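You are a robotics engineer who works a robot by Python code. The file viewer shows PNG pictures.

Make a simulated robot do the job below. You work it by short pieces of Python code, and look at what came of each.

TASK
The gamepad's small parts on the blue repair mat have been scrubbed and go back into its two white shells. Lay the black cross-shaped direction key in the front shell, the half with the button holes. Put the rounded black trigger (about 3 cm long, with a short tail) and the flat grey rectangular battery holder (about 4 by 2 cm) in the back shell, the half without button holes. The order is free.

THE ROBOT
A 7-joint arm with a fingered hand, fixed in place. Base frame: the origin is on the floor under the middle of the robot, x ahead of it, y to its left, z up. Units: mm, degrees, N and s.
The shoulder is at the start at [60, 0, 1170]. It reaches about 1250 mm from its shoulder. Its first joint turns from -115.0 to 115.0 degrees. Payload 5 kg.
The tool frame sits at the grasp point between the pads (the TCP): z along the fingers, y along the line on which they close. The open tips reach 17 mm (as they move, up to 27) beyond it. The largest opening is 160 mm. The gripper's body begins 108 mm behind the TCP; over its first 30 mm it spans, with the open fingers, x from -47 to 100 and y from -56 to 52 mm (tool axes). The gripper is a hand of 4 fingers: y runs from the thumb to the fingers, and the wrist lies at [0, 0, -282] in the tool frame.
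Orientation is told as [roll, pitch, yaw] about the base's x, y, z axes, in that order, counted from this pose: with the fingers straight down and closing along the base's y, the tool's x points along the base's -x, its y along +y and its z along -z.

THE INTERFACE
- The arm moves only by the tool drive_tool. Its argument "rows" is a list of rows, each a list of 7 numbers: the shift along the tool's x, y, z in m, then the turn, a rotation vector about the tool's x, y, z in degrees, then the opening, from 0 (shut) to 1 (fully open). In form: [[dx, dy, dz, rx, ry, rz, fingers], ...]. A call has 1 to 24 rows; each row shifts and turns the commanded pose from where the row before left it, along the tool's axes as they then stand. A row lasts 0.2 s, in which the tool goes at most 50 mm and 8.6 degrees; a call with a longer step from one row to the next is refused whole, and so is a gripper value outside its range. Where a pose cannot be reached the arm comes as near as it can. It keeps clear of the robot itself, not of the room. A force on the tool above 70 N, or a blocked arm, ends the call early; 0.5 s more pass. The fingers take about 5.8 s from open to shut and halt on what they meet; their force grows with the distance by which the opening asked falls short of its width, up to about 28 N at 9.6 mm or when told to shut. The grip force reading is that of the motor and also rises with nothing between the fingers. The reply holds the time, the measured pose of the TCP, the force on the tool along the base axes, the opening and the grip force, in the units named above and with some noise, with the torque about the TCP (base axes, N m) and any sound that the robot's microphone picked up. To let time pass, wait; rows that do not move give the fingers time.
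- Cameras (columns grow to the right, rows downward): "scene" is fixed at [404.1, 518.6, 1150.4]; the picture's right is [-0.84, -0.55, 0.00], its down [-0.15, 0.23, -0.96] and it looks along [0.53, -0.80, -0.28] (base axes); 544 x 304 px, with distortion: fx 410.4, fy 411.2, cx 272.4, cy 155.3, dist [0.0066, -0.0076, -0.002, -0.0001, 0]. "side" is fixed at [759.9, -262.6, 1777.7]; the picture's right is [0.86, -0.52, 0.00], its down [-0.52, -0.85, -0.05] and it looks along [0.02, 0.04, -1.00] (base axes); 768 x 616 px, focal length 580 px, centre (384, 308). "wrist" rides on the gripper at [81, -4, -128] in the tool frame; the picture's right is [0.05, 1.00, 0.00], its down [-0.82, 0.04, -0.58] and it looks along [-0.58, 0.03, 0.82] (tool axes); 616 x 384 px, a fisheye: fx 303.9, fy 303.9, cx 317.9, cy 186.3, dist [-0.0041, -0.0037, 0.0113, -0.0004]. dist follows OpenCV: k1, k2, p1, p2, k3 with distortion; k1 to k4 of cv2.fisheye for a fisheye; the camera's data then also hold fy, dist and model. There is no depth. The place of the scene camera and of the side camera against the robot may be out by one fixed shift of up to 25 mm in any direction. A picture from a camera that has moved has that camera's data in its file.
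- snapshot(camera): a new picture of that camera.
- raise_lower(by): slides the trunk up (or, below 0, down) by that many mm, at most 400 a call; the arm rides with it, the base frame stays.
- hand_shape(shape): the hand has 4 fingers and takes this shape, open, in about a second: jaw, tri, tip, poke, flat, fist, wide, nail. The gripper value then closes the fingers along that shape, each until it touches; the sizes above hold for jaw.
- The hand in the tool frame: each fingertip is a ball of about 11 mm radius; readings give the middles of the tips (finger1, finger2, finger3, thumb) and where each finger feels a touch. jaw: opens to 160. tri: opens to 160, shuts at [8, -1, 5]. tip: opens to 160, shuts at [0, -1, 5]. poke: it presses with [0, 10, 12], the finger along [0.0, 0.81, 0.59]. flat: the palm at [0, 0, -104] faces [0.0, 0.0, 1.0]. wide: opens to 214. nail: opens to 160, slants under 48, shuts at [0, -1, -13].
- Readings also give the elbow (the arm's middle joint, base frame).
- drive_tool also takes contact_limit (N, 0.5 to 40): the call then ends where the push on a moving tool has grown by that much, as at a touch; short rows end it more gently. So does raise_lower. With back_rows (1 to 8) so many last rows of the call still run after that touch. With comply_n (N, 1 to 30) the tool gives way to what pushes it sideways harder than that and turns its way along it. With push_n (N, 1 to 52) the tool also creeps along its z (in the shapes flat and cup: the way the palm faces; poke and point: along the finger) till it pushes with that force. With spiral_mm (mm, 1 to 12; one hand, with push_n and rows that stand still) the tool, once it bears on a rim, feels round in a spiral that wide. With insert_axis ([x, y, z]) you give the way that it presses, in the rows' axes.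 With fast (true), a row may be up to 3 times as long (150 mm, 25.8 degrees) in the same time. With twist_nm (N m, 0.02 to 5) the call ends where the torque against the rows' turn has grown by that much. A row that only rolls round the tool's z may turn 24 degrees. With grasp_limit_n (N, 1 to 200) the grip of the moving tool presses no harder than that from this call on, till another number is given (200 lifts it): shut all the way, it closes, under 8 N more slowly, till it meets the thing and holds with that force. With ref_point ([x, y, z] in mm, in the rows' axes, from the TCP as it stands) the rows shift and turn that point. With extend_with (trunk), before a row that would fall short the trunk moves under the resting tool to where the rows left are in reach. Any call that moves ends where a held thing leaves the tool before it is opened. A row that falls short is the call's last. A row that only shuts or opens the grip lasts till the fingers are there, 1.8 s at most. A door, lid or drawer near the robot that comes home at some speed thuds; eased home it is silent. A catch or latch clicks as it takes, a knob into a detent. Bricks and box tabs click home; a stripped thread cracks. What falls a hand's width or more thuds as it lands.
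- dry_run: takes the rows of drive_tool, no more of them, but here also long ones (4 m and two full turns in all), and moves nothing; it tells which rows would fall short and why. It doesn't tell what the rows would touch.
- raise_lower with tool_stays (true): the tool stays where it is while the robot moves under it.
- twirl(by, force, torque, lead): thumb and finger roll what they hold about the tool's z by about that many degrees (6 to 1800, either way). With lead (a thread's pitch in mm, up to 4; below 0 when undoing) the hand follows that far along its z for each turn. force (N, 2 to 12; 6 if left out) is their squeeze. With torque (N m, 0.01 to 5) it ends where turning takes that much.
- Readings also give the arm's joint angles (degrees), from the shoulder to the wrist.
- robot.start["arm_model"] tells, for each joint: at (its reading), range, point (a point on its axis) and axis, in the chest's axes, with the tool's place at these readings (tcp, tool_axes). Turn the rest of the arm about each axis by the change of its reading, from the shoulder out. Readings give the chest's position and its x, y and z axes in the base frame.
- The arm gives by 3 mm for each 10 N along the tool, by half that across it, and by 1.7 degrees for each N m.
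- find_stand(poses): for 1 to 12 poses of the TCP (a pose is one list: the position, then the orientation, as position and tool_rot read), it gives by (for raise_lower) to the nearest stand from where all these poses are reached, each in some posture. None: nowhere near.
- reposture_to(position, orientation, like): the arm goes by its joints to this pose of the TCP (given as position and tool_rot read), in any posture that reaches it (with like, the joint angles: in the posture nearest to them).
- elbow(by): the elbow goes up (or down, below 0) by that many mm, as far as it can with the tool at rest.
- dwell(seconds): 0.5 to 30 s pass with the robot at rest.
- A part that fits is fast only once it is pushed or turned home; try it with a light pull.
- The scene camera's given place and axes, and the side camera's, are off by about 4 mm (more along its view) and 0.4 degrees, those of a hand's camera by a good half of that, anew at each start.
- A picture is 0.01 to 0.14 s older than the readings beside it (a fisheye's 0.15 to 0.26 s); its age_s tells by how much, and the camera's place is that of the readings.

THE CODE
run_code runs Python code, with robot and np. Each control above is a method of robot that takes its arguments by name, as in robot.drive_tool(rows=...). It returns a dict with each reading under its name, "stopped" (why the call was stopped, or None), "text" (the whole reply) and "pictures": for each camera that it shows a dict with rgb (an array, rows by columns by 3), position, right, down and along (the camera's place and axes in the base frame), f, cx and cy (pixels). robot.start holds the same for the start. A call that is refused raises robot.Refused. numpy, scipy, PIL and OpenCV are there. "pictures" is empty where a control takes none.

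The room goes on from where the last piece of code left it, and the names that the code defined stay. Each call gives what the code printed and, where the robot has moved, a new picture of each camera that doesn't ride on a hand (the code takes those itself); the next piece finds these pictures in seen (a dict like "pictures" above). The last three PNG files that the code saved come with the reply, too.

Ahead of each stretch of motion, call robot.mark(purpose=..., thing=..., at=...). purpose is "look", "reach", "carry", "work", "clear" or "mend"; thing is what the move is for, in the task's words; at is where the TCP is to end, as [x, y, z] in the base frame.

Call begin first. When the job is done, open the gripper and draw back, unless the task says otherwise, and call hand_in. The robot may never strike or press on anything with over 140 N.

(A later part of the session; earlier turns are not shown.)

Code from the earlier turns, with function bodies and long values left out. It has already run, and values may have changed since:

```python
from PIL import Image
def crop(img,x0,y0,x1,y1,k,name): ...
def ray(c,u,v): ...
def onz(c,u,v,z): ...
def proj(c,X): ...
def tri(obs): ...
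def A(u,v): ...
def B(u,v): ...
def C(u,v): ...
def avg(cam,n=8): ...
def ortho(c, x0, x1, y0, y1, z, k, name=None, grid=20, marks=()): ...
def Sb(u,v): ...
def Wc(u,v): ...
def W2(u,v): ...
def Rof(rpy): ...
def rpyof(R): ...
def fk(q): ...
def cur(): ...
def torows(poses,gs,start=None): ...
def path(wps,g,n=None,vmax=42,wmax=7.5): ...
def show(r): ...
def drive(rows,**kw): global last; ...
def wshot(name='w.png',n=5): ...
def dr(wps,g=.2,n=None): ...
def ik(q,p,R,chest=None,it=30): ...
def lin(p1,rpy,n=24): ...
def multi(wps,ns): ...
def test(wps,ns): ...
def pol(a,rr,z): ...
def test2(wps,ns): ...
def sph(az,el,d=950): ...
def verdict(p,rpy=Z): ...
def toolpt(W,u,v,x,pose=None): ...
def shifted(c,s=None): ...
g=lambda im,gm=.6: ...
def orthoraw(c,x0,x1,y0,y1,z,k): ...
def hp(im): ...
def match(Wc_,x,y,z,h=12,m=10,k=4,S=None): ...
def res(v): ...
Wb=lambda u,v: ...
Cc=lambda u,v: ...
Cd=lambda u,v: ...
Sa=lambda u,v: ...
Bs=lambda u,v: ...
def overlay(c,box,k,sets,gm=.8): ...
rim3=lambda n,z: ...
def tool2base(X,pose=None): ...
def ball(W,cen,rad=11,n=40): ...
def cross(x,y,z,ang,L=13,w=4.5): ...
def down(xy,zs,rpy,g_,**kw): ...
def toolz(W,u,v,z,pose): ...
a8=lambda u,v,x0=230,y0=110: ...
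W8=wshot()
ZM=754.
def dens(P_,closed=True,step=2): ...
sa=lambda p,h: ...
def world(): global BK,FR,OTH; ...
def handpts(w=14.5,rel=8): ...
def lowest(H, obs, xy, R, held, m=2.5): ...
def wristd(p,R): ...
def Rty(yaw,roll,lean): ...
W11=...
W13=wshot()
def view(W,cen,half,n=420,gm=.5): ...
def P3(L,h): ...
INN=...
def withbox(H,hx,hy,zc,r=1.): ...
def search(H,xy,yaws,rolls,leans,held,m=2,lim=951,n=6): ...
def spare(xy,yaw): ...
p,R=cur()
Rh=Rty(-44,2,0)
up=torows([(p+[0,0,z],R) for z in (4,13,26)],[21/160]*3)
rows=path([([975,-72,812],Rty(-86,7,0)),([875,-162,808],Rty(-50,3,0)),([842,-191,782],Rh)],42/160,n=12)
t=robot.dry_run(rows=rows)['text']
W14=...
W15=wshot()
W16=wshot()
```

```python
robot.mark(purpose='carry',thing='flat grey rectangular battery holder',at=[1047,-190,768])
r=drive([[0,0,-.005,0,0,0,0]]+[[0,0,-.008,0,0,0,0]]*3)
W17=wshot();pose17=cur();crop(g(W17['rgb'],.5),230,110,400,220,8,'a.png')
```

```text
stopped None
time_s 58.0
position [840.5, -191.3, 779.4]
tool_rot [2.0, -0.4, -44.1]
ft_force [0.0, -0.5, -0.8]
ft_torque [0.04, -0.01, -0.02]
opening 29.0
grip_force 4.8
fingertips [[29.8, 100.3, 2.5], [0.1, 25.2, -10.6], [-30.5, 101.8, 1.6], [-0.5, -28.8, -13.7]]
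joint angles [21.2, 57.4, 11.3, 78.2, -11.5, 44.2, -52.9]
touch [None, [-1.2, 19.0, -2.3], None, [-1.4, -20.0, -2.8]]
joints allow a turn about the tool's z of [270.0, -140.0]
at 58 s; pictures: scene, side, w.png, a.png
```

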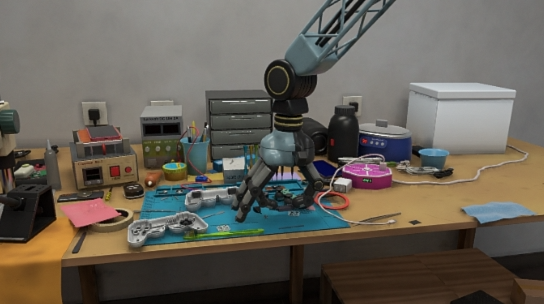

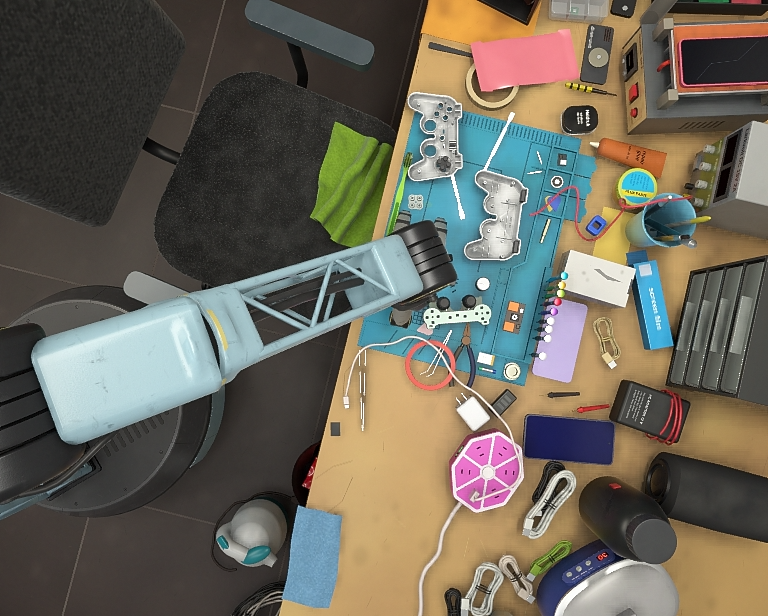

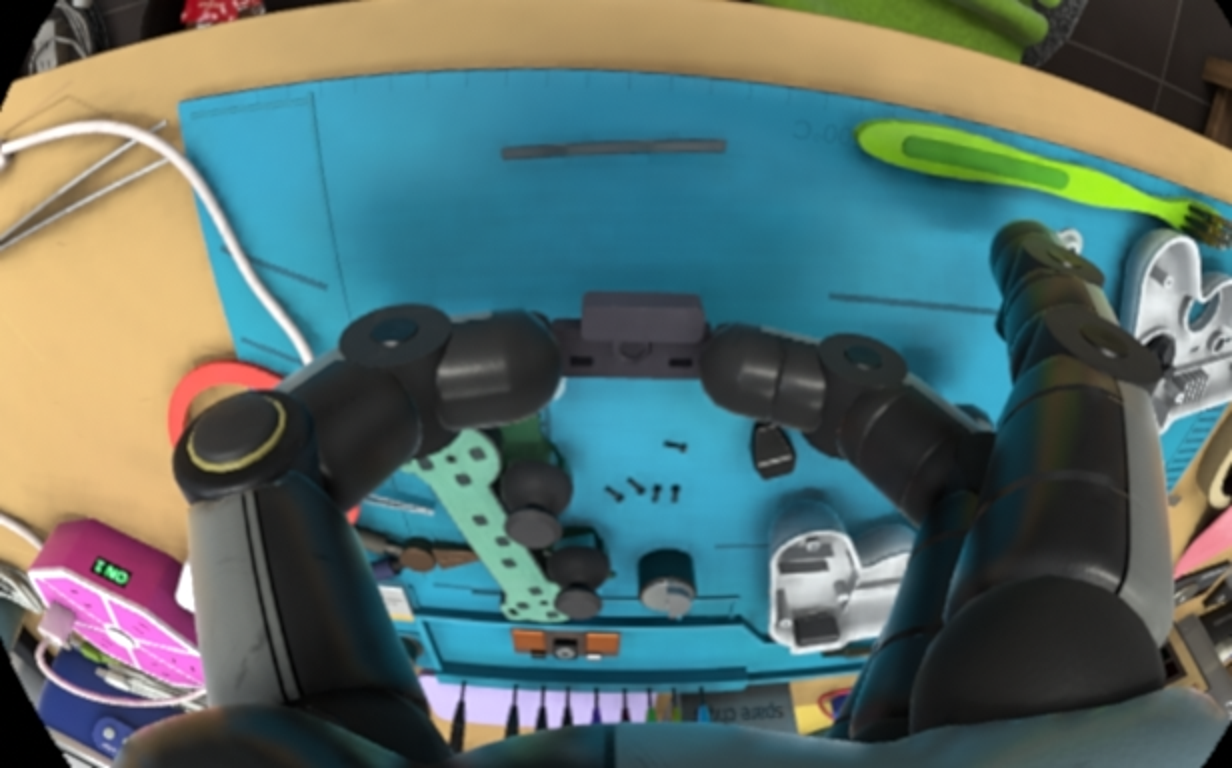

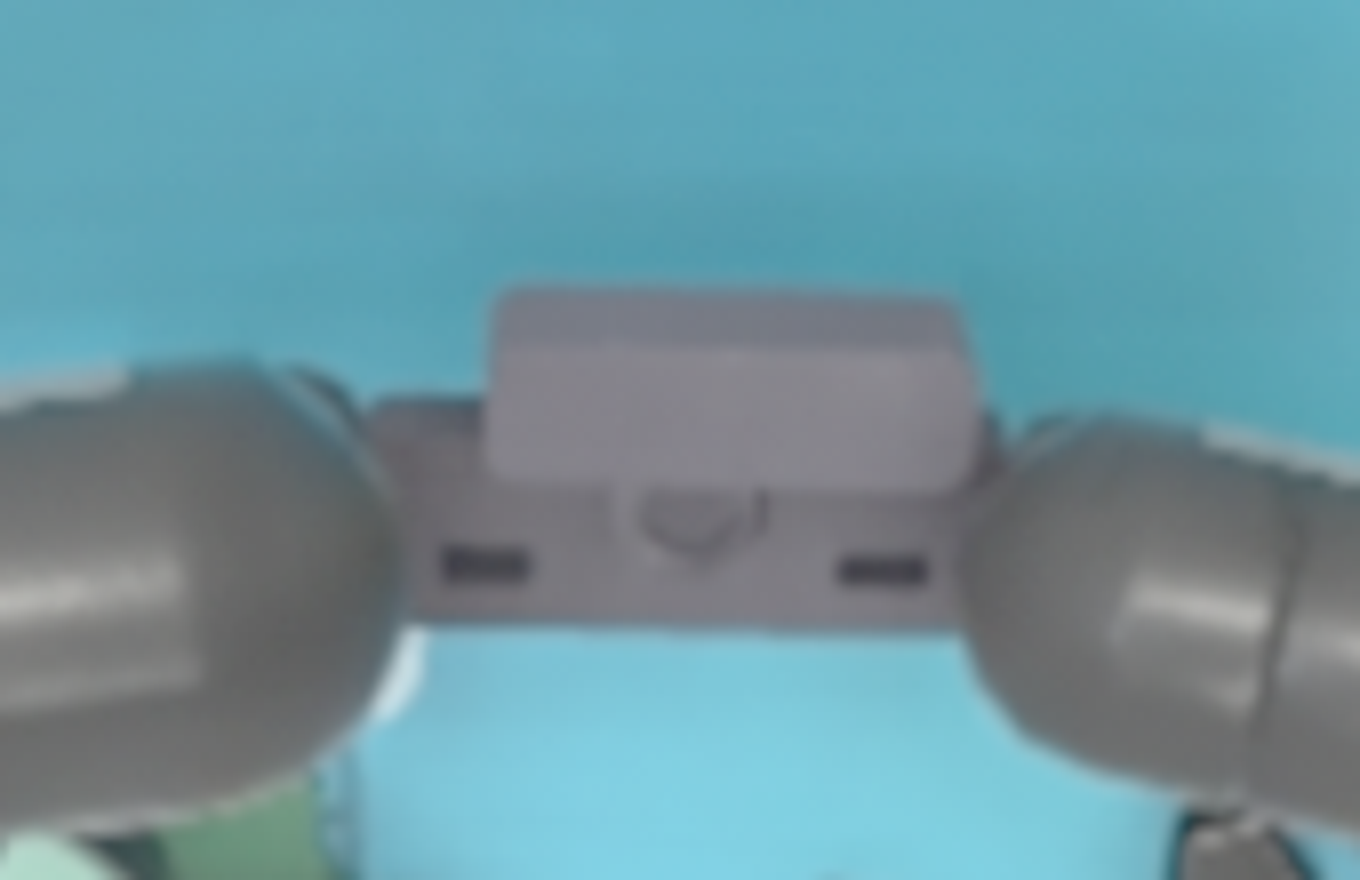

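```python
print([toolz(W17,*a8(*p_),z,pose17) for p_,z in [((500,287),0),((960,297),0),((700,630),-5)]])
HB=np.vstack([handpts(29.5,6.5),[[30,100,2.5,11],[30,95,-10,12]],[[x,y,-1,1] for x in np.linspace(-7,13.5,5) for y in np.linspace(-19,17,7)]])
nn,tt=np.array([.8,-.6]),np.array([.6,.8])
for n_ in [951,953.5,956]:
    for t_ in [474,479,484]:
        search(HB,tuple(np.round(n_*nn+t_*tt,1)),[-46,-43,-40,-37,-34],[2,3.5,5,6.5],[10,12,14],np.zeros(3),lim=954,n=5)
```

```text
[array([ 13.4, -13.8,   0. ]), array([14.2, 13.5,  0. ]), array([-7.4, -0.8, -5. ])]
(np.float64(1045.2), np.float64(-191.4)) [(15.2, -43, 5, 10), (15.6, -46, 3.5, 12), (15.6, -43, 3.5, 12), (15.6, -43, 5, 12), (15.9, -46, 5, 10)]
(np.float64(1048.2), np.float64(-187.4)) [(14.9, -46, 5, 12), (15.2, -46, 5, 14), (15.6, -46, 3.5, 12), (15.6, -43, 6.5, 10), (15.7, -46, 6.5, 10)]
(np.float64(1051.2), np.float64(-183.4)) [(17.2, -37, 3.5, 12), (17.4, -46, 6.5, 10), (17.4, -37, 5, 12), (17.5, -46, 3.5, 12), (17.6, -46, 5, 12)]
(np.float64(1047.2), np.float64(-192.9)) [(15.5, -46, 5, 14), (15.6, -46, 3.5, 12), (16.1, -46, 5, 12), (16.6, -46, 3.5, 14), (16.9, -46, 6.5, 12)]
(np.float64(1050.2), np.float64(-188.9)) [(14.8, -46, 6.5, 12), (15.0, -46, 5, 14), (15.0, -46, 6.5, 10), (15.1, -46, 6.5, 14), (15.3, -46, 5, 12)]
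(np.float64(1053.2), np.float64(-184.9)) [(13.8, -43, 6.5, 14), (14.4, -43, 5, 14), (14.7, -43, 6.5, 12), (14.9, -43, 5, 12), (15.5, -46, 6.5, 14)]
(np.float64(1049.2), np.float64(-194.4)) [(18.7, -46, 3.5, 14), (19.1, -46, 3.5, 12), (19.2, -46, 2, 14), (19.5, -46, 5, 14), (19.6, -43, 2, 14)]
(np.float64(1052.2), np.float64(-190.4)) [(17.5, -46, 5, 14), (18.1, -46, 5, 12), (18.2, -46, 3.5, 14), (18.5, -46, 6.5, 14), (18.9, -43, 3.5, 14)]
(np.float64(1055.2), np.float64(-186.4)) [(17.2, -43, 5, 14), (17.4, -43, 5, 12), (17.5, -46, 6.5, 14), (17.7, -46, 6.5, 12), (17.8, -40, 3.5, 14)]
at 58 s; pictures: none, as the robot has not moved
```

```python
Rb=Rty(-42,5,12)
robot.mark(purpose='carry',thing='flat grey rectangular battery holder',at=[1050,-187,768])
rows=path([([880,-191,812],Rty(-44,3,3)),([1005,-188,814],Rty(-42,5,11)),([1049,-187,802],Rb)],0,n=12)
t=robot.dry_run(rows=rows)['text'];print(t)
if 'every row' in t:
    drive(rows);W18=wshot();pose18=cur()
    Image.fromarray(np.hstack([ortho(W18,940,1110,-260,-85,ZM+10,4.5,grid=10,marks=INN[::2,:2]),ortho(W18,940,1110,-260,-85,ZM+22,4.5,grid=10,marks=BK[::3,:2])])).save('c.png')
```

```text
every row is in reach
fingertips at the last pose, as now bent (base frame): [[1096.0, -91.0, 803.0], [1065.0, -167.0, 815.0], [1140.0, -130.0, 815.0], [1028.0, -207.0, 813.0]]
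stopped None
time_s 60.8
position [1050.8, -185.0, 801.8]
tool_rot [4.7, -11.5, -42.6]
ft_force [0.5, -0.3, -0.7]
ft_torque [-0.01, 0.0, -0.01]
opening 29.0
grip_force 4.3
fingertips [[29.8, 100.3, 2.5], [0.1, 25.2, -10.6], [-30.5, 101.8, 1.6], [-0.5, -28.8, -13.7]]
joint angles [12.5, 78.1, 10.0, 30.6, -13.4, 59.5, -53.8]
touch [None, [0.1, 19.1, -2.1], None, [-0.6, -19.7, -2.9]]
joints allow a turn about the tool's z of [240.0, -120.0]
at 61 s; pictures: scene, side, w.png, c.png
```

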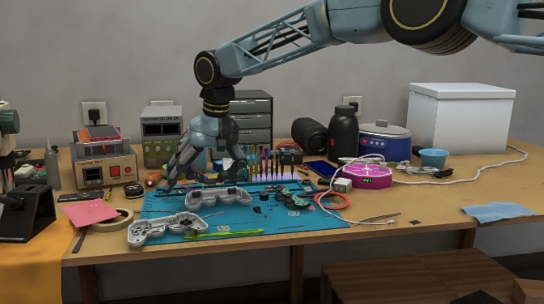

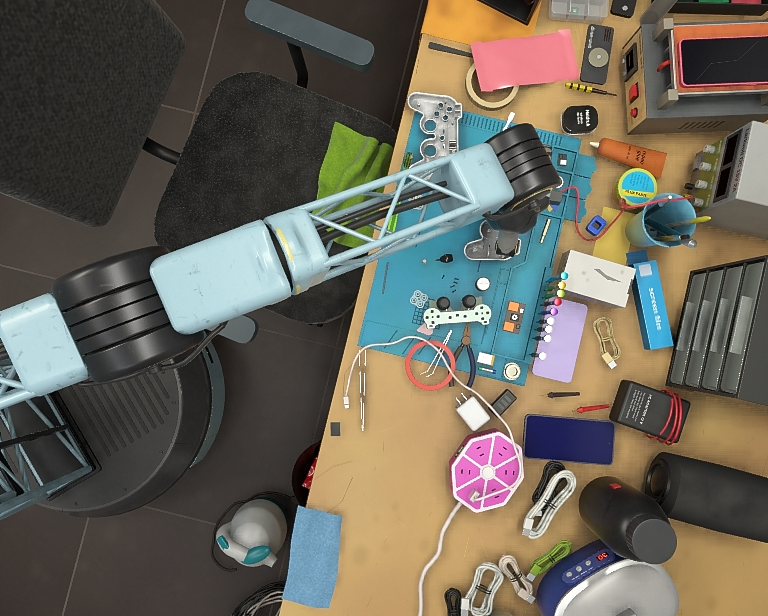

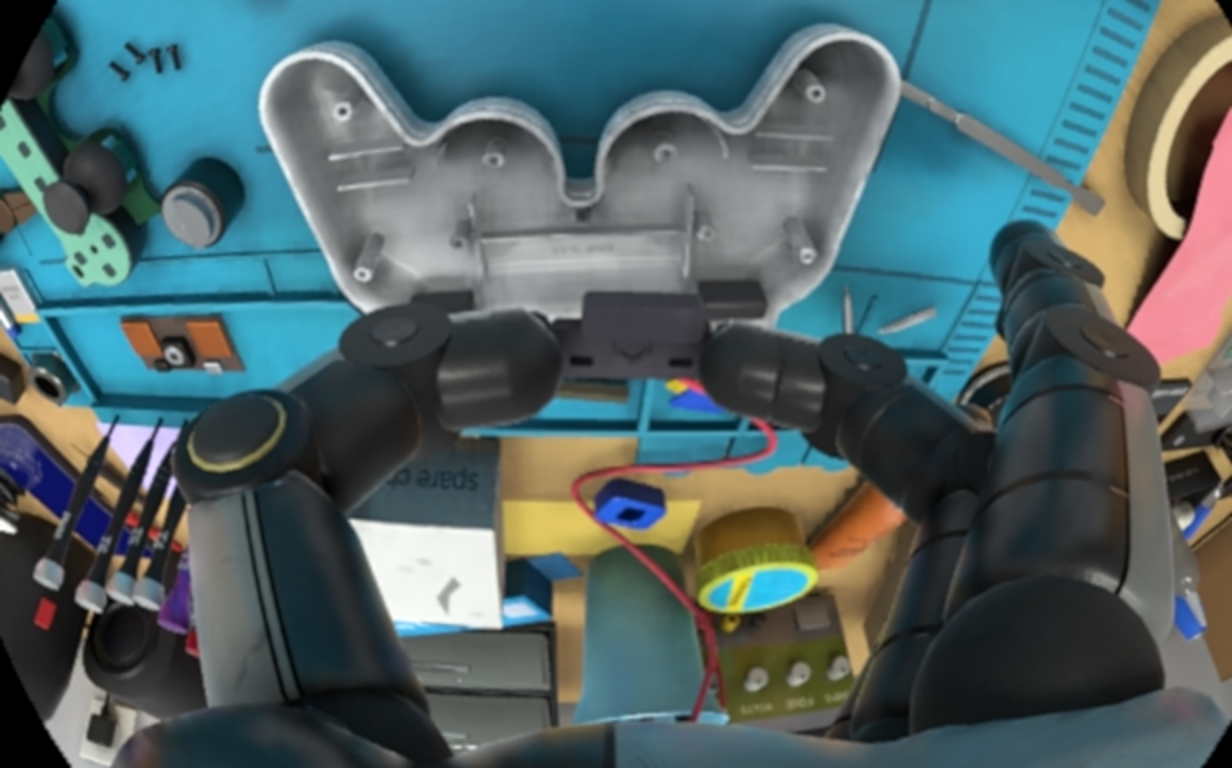

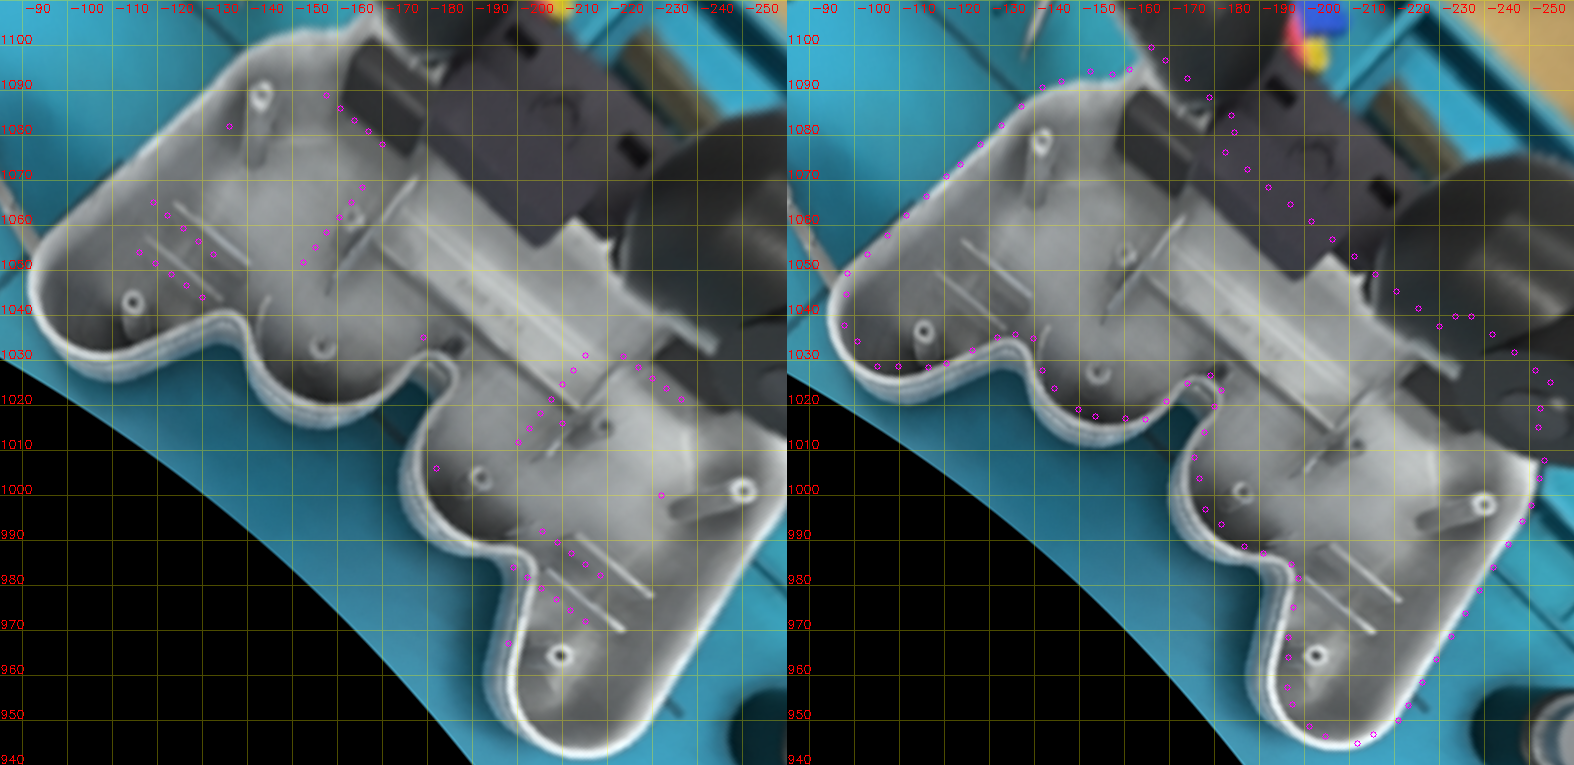

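```python
r=down((1051.5,-185.6),[797,791,786,781,777.5,775,773,771.5,770,769,768],Rb,0,contact_limit=1.2)
W19=wshot();C3=avg('scene');crop(g(C3['rgb'],.7),150,155,270,225,11,'c.png')
```

```text
stopped None
time_s 63.5
position [1052.2, -186.9, 768.9]
tool_rot [5.2, -12.1, -43.3]
ft_force [0.7, -0.3, 0.0]
ft_torque [0.02, 0.0, 0.03]
opening 29.0
grip_force 4.9
fingertips [[29.8, 100.3, 2.5], [0.1, 25.2, -10.6], [-30.5, 101.8, 1.6], [-0.5, -28.8, -13.7]]
joint angles [12.4, 80.1, 9.6, 30.8, -13.5, 56.6, -53.0]
touch [None, [-0.2, 18.5, -1.7], None, [-0.2, -20.0, -2.9]]
joints allow a turn about the tool's z of [240.0, -120.0]
at 64 s; pictures: scene, side, w.png, c.png
```

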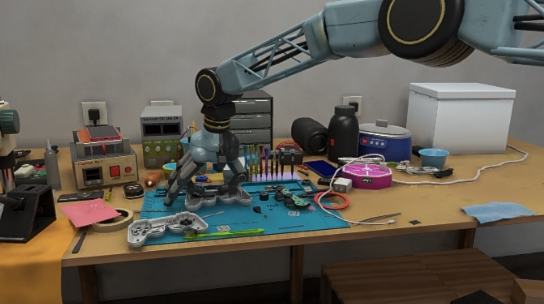

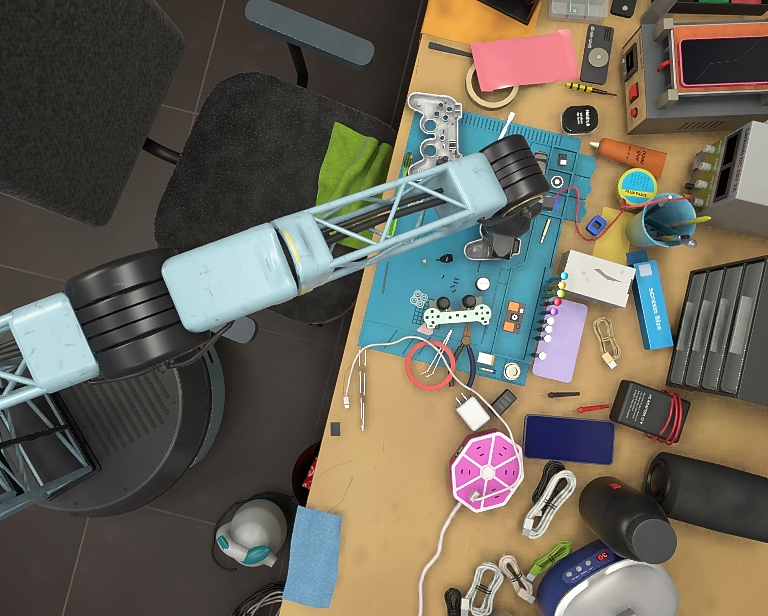

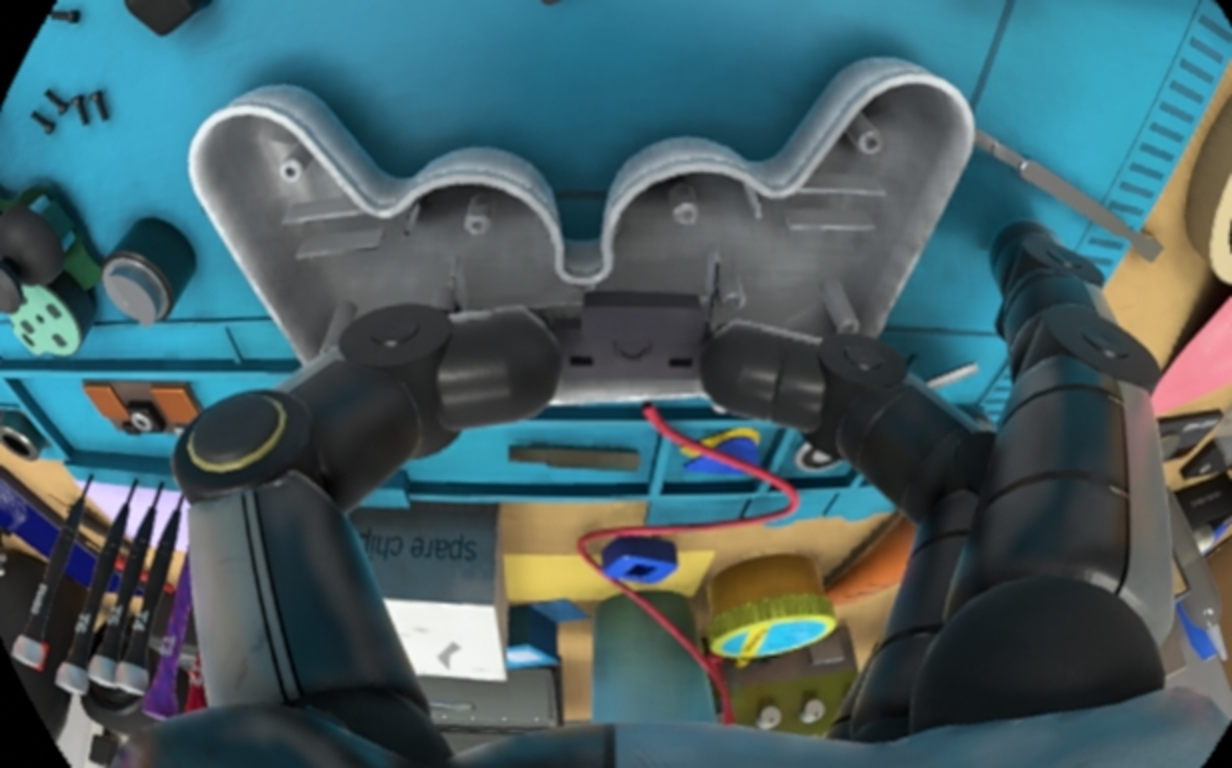

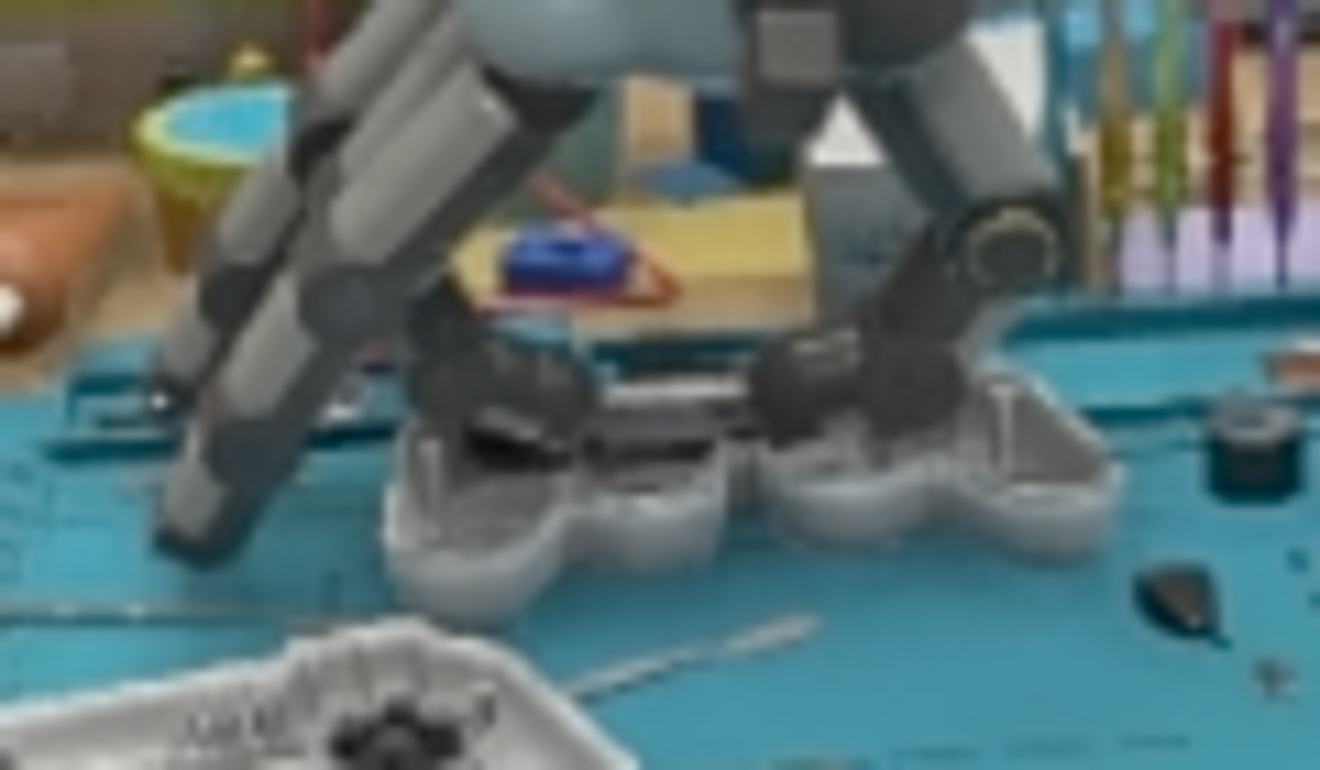

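```python
p,R=cur()
r=drive(torows([(p+[-.2*k,.2*k,-k],R) for k in (1,2,3)],[0]*3),contact_limit=1.2)
robot.mark(purpose='clear',thing='flat grey rectangular battery holder',at=[1051.,-186.,795.])
p,R=cur();dz=1 if r['stopped'] else 0
r=drive(torows([(p+[0,0,dz],R)]*3,[36/160]*3))
W20=wshot();crop(g(W20['rgb'],.6),230,110,400,220,8,'a.png')
```

```text
stopped None
time_s 64.5
position [1050.8, -186.4, 764.8]
tool_rot [5.2, -12.2, -43.2]
ft_force [-0.5, -0.2, -0.2]
ft_torque [0.01, 0.01, -0.01]
opening 29.0
grip_force 5.4
fingertips [[29.8, 100.3, 2.5], [0.1, 25.2, -10.6], [-30.5, 101.8, 1.6], [-0.5, -28.8, -13.7]]
joint angles [12.5, 80.0, 9.5, 31.5, -13.6, 56.0, -52.9]
touch [None, [0.1, 18.7, -1.4], None, [0.5, -19.8, -2.6]]
joints allow a turn about the tool's z of [240.0, -120.0]
stopped None
time_s 66.2
position [1050.8, -186.4, 764.9]
tool_rot [5.2, -12.2, -43.2]
ft_force [1.4, 0.8, 0.0]
ft_torque [0.0, -0.01, 0.01]
opening 35.8
grip_force 0.1
fingertips [[29.8, 125.0, -14.6], [0.2, 27.5, -12.1], [-29.4, 123.1, -13.7], [0.8, -30.5, -13.9]]
joint angles [12.5, 80.0, 9.5, 31.5, -13.6, 56.0, -52.9]
mean force [0.06, 0.07, 0.13]
joints allow a turn about the tool's z of [240.0, -120.0]
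at 66 s; pictures: scene, side, w.png, a.png
```

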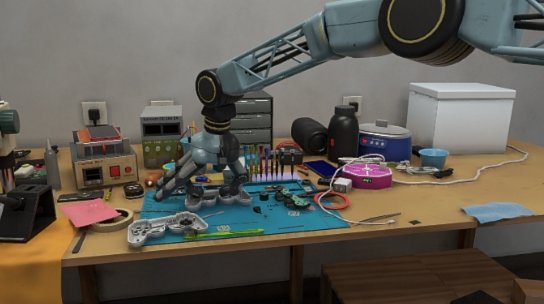

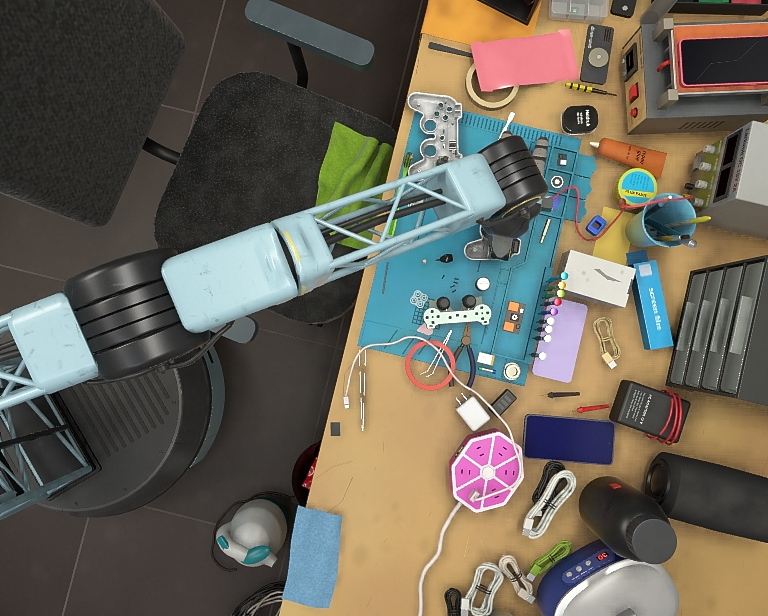

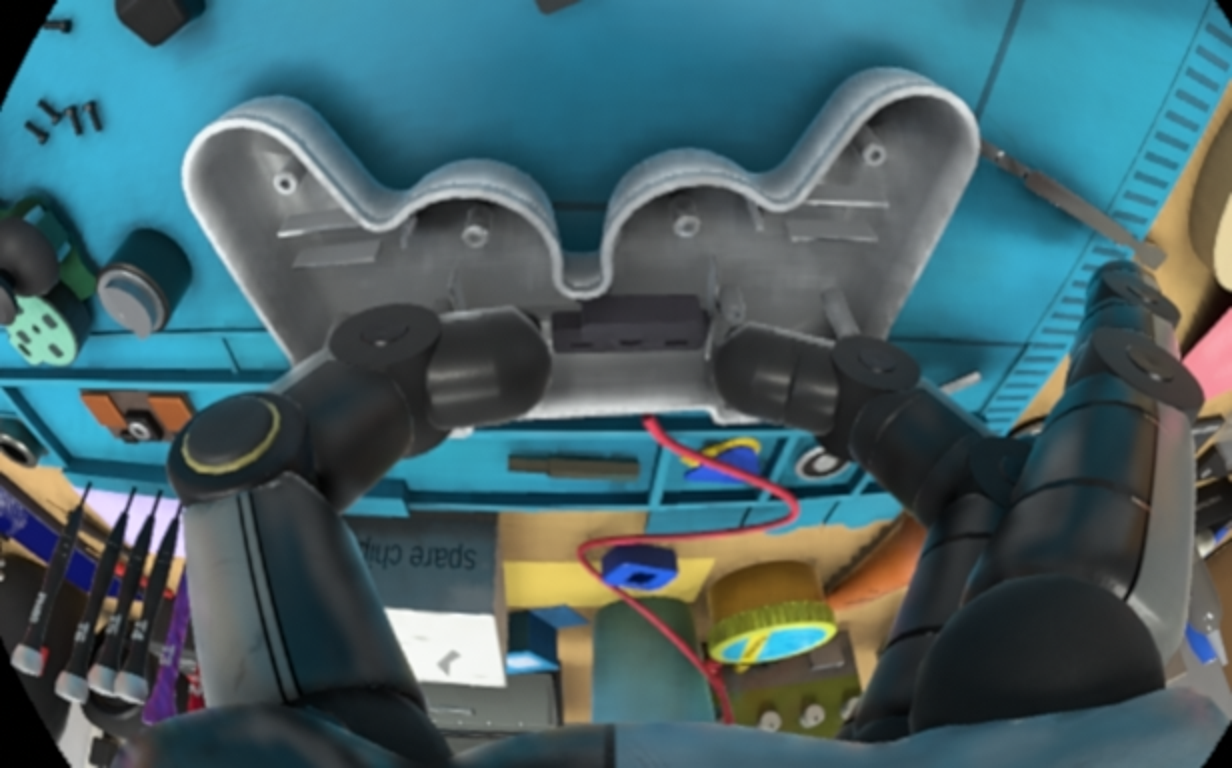

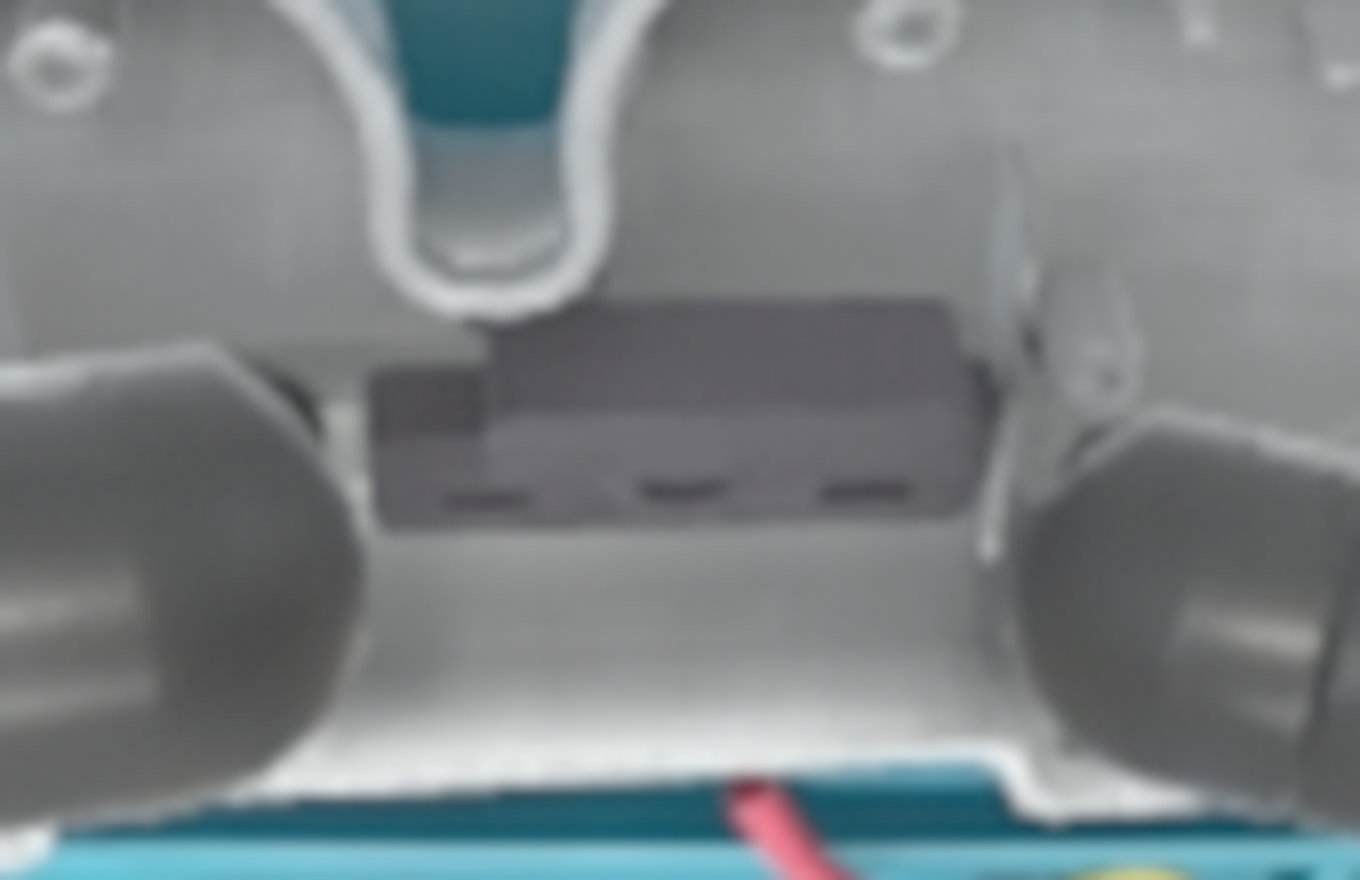

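```python
tc=np.array([917,-195,759.])
Ws=(W14,W15,W17,W8,W13,W11)
Image.fromarray(np.vstack([np.hstack([view(W,tc,20,480,.45) for W in Ws[:3]]),np.hstack([view(W,tc,20,480,.45) for W in Ws[3:]])])).save('a.png')
```

```text
az -20 el 46
az -22 el 39
az -21 el 44
az 8 el 32
az -108 el 29
az -108 el 34
at 66 s; pictures: a.png
```

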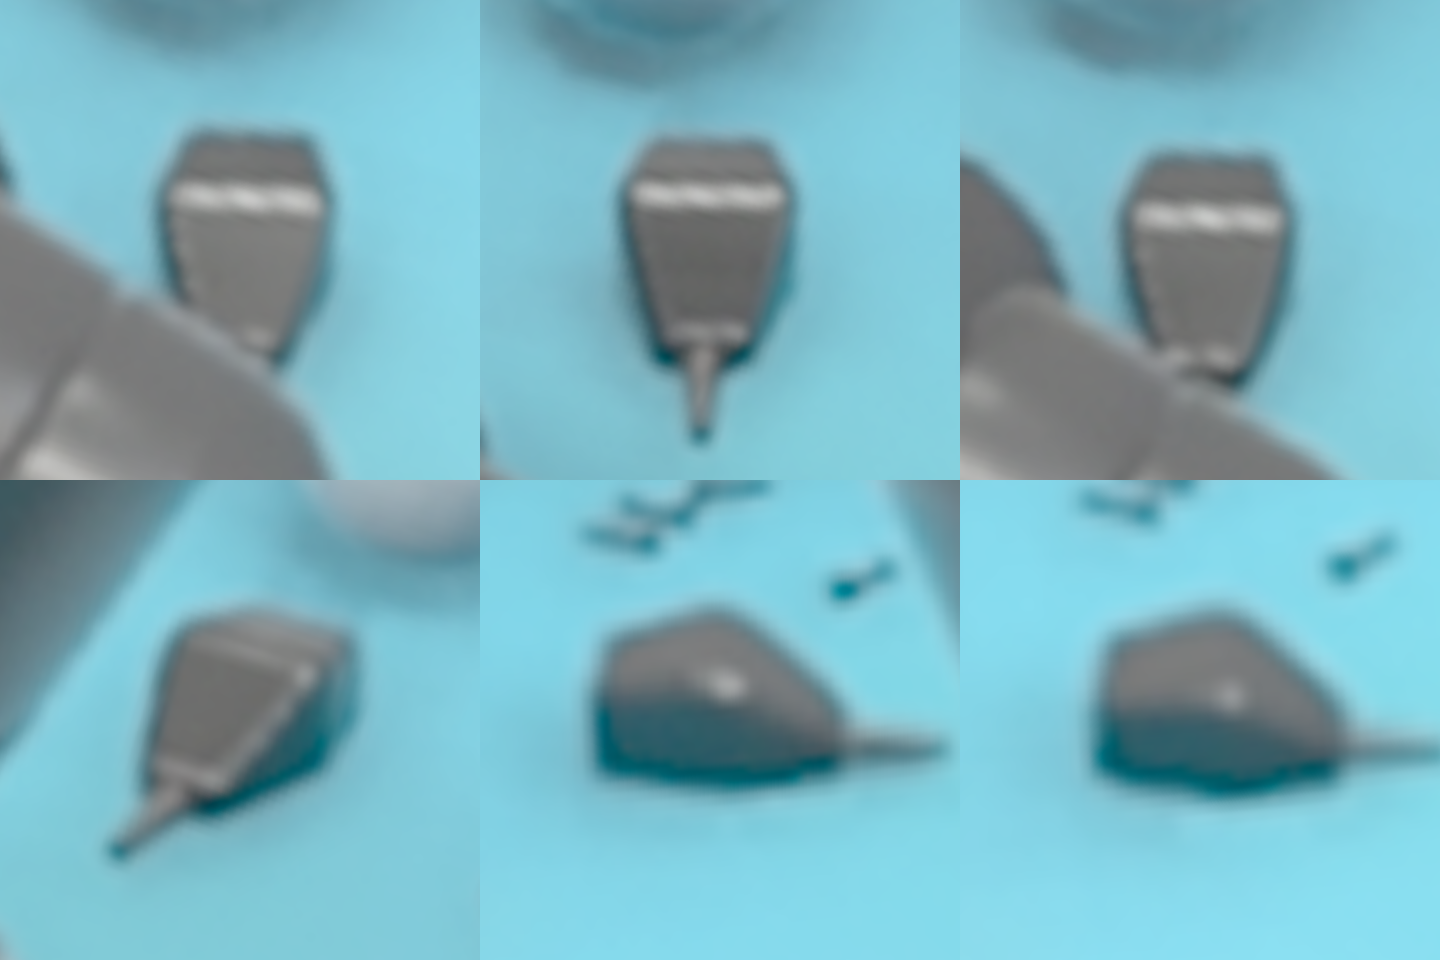

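```python
p,R=cur()
robot.mark(purpose='clear',thing='flat grey rectangular battery holder',at=[1038.,-186.,821.])
drive(torows([(p+d_,R) for d_ in ([0,0,4],[-.5,.4,13],[-1.5,.8,28],[-6,.8,45],[-13,0,56])],[36/160]*5))
robot.mark(purpose='reach',thing='rounded black trigger',at=[918,-194,771])
last=robot.hand_shape(shape='tip');show(last)
Rt=Rty(-21,1,0)
rows=path([([945,-192,815],Rty(-25,2,2)),([918,-194,795],Rt)],26/160,n=20)
t=robot.dry_run(rows=rows)['text'];print(t)
if 'every row' in t:
    drive(rows);W21=wshot();pose21=cur()
    crop(g(W21['rgb'],.5),230,100,400,210,8,'a.png')
    c_=dict(W21);c_['rgb']=g(W21['rgb'],.5);ortho(c_,885,950,-228,-163,ZM+9.5,12,'b.png',grid=5)
```

```text
stopped None
time_s 67.8
position [1036.6, -184.8, 819.7]
tool_rot [5.2, -12.2, -43.2]
ft_force [1.1, 0.7, -0.2]
ft_torque [0.01, -0.01, -0.01]
opening 35.8
grip_force 0.0
fingertips [[29.8, 125.0, -14.6], [0.2, 27.5, -12.1], [-29.4, 123.1, -13.7], [0.8, -30.5, -13.9]]
joint angles [13.3, 72.3, 9.4, 40.8, -13.4, 54.5, -52.2]
joints allow a turn about the tool's z of [240.0, -130.0]
stopped None
time_s 68.7
position [1036.8, -184.8, 819.6]
tool_rot [5.3, -12.2, -43.3]
ft_force [-0.5, 0.9, -0.4]
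ft_torque [-0.01, 0.0, 0.0]
opening 159.3
grip_force 0.0
fingertips [[29.8, 125.0, -14.6], [0.1, 89.8, 5.9], [-29.4, 123.1, -13.7], [0.5, -89.1, 4.5]]
joint angles [13.3, 72.3, 9.4, 40.7, -13.4, 54.6, -52.2]
every row is in reach
fingertips at the last pose, as now bent (base frame): [[935.0, -68.0, 814.0], [951.0, -111.0, 792.0], [991.0, -92.0, 812.0], [887.0, -279.0, 790.0]]
stopped None
time_s 73.1
position [918.1, -195.7, 797.3]
tool_rot [1.0, 0.0, -20.9]
ft_force [0.9, 0.6, 0.1]
ft_torque [0.01, -0.04, 0.01]
opening 26.2
grip_force 0.0
fingertips [[29.8, 125.0, -14.6], [-0.1, 22.9, 5.6], [-30.2, 124.6, -15.5], [0.9, -25.4, 4.2]]
joint angles [20.2, 65.7, 15.2, 58.3, -15.2, 57.7, -74.7]
joints allow a turn about the tool's z of [280.0, -110.0]
at 73 s; pictures: scene, side, w.png, a.png, b.png
```

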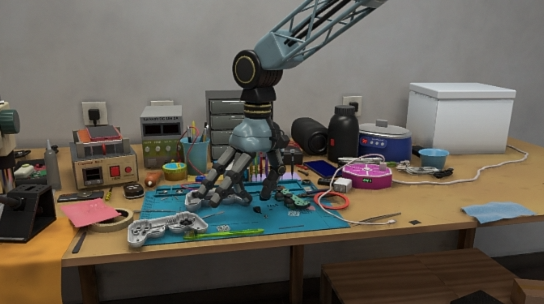

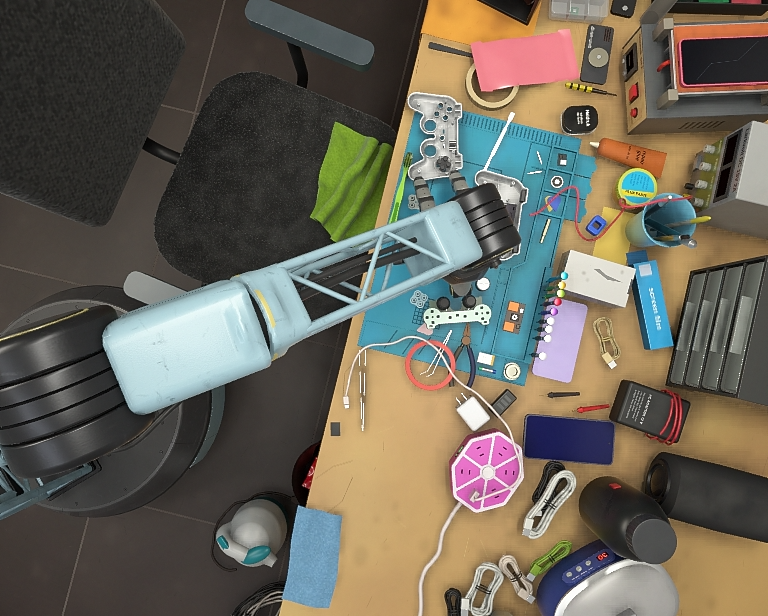

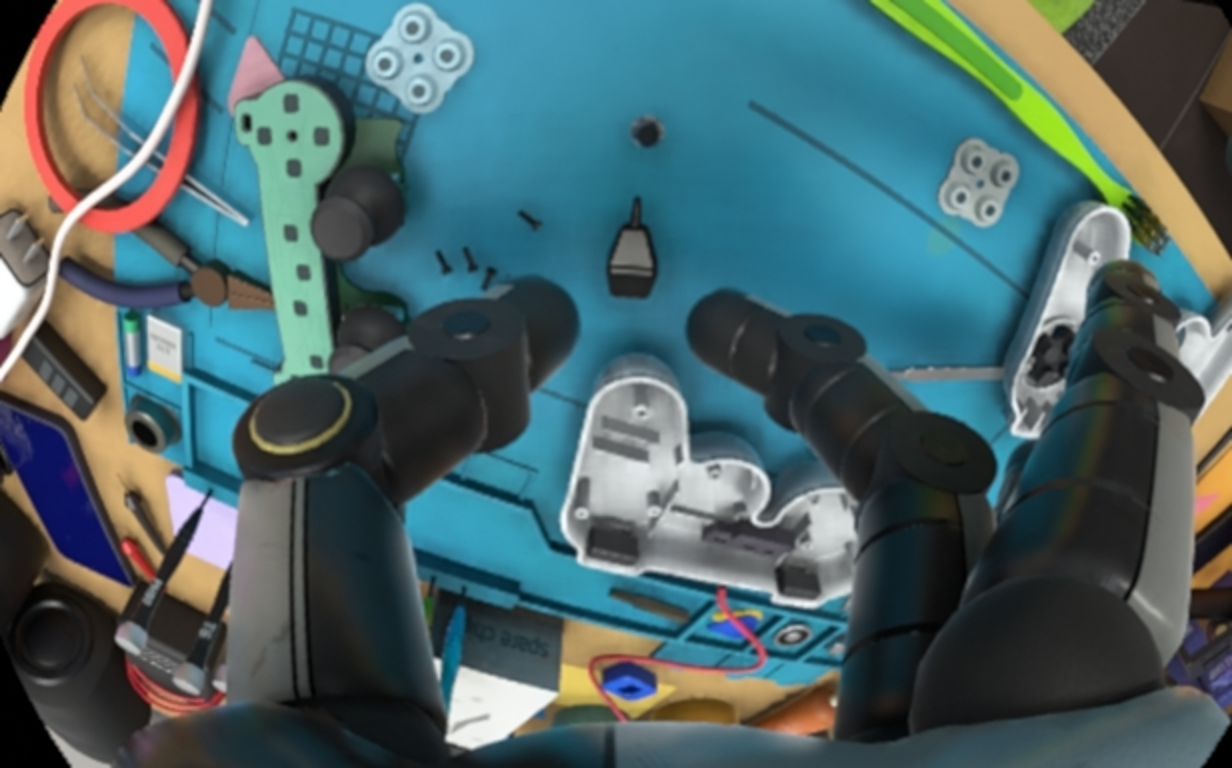

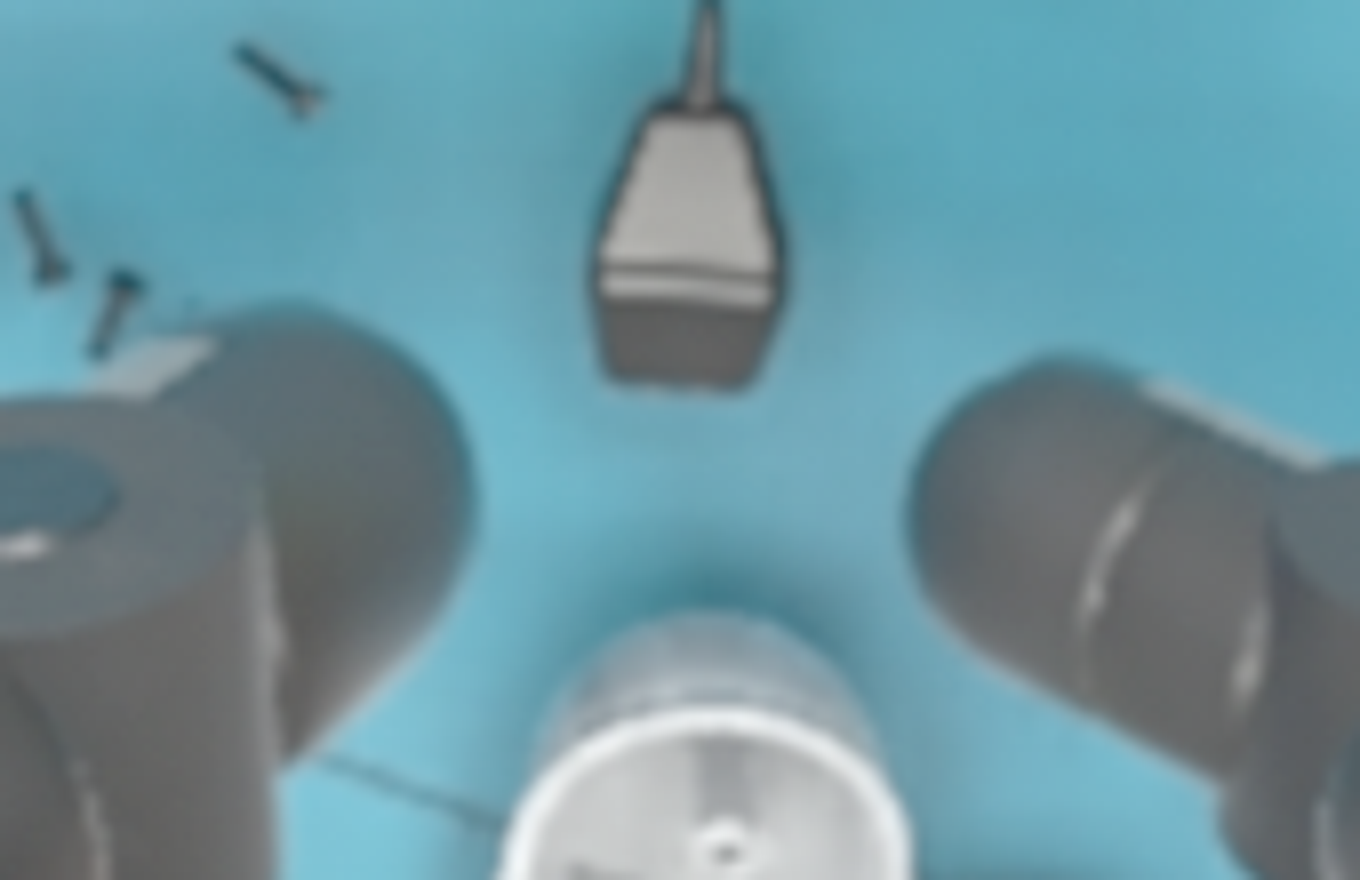

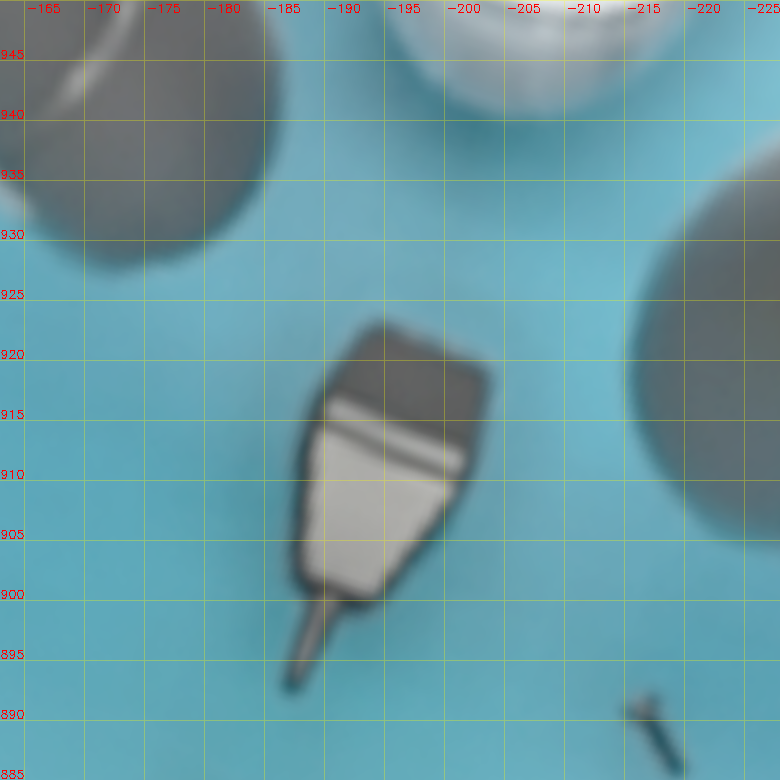

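```python
b8=lambda u,v:a8(u,v,230,100)
ridge=onz(W21,*b8(687,278),763.3);print(ridge)
tgt=ridge-Rt@[1.0+1.0,-2.0,0];print(tgt)
for n,uv in dict(head=b8(308,100),h2=b8(125,283),t2=b8(97,355),h3=b8(50,272)).items():
    print(n,Rt.T@(onz(W21,*uv,755)-tgt))
print([Rt.T@(onz(W15,*W2(*uv),755)-tgt) for uv in [(686,504),(679,545),(678,556),(657,545),(787,516)]],Rt.T@(onz(W15,*W2(787,520),763.3)-tgt))
```

```text
[ 913.  -195.6  763.3]
[ 915.6 -194.4  763.3]
head [ 11.9 -30.7   7.8]
h2 [ -3.6 -45.5   7.5]
t2 [-10.  -48.2   7.5]
h3 [ -2.7 -51.5   7.4]
[array([  8.8, -28.4,   7.8]), array([-10.1, -36.5,   7.7]), array([-15.9, -38.6,   7.7]), array([ -7.2, -43.3,   7.6]), array([-10.6,   0.5,   8.3])] [-2.1  0.4  0. ]
at 73 s; pictures: none, as the robot has not moved
```

```python
robot.mark(purpose='reach',thing='rounded black trigger',at=[916,-194.5,771])
r=down((915.9,-194.5),[793,788,783,779,776.5,774.5,773,771.5,770,768.5,767],Rt,22/160,contact_limit=1.5)
W22=wshot();pose22=cur();crop(g(W22['rgb'],.5),230,100,400,210,8,'a.png')
```

```text
stopped stopped in row 8: the force on the tool changed by as much as was asked; the commanded pose now lies on the row's line, as far along as the tool got
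time_s 75.3
position [916.7, -193.8, 773.3]
tool_rot [1.0, 0.0, -20.9]
ft_force [0.4, 1.3, 0.1]
ft_torque [-0.01, -0.01, 0.0]
opening 21.5
grip_force 0.1
fingertips [[29.8, 125.0, -14.6], [-0.4, 22.7, 6.1], [-30.2, 124.6, -15.2], [-0.4, -24.6, 3.8]]
joint angles [20.0, 67.1, 14.9, 58.3, -15.4, 56.2, -74.5]
touch [None, None, None, [-1.8, -27.2, 19.0]]
joints allow a turn about the tool's z of [280.0, -110.0]
stopped in row 8 the force on the tool changed by as much as was asked; the commanded pose now lies on the row's line, as far along as the tool got
at 75 s; pictures: scene, side, w.png, a.png
```

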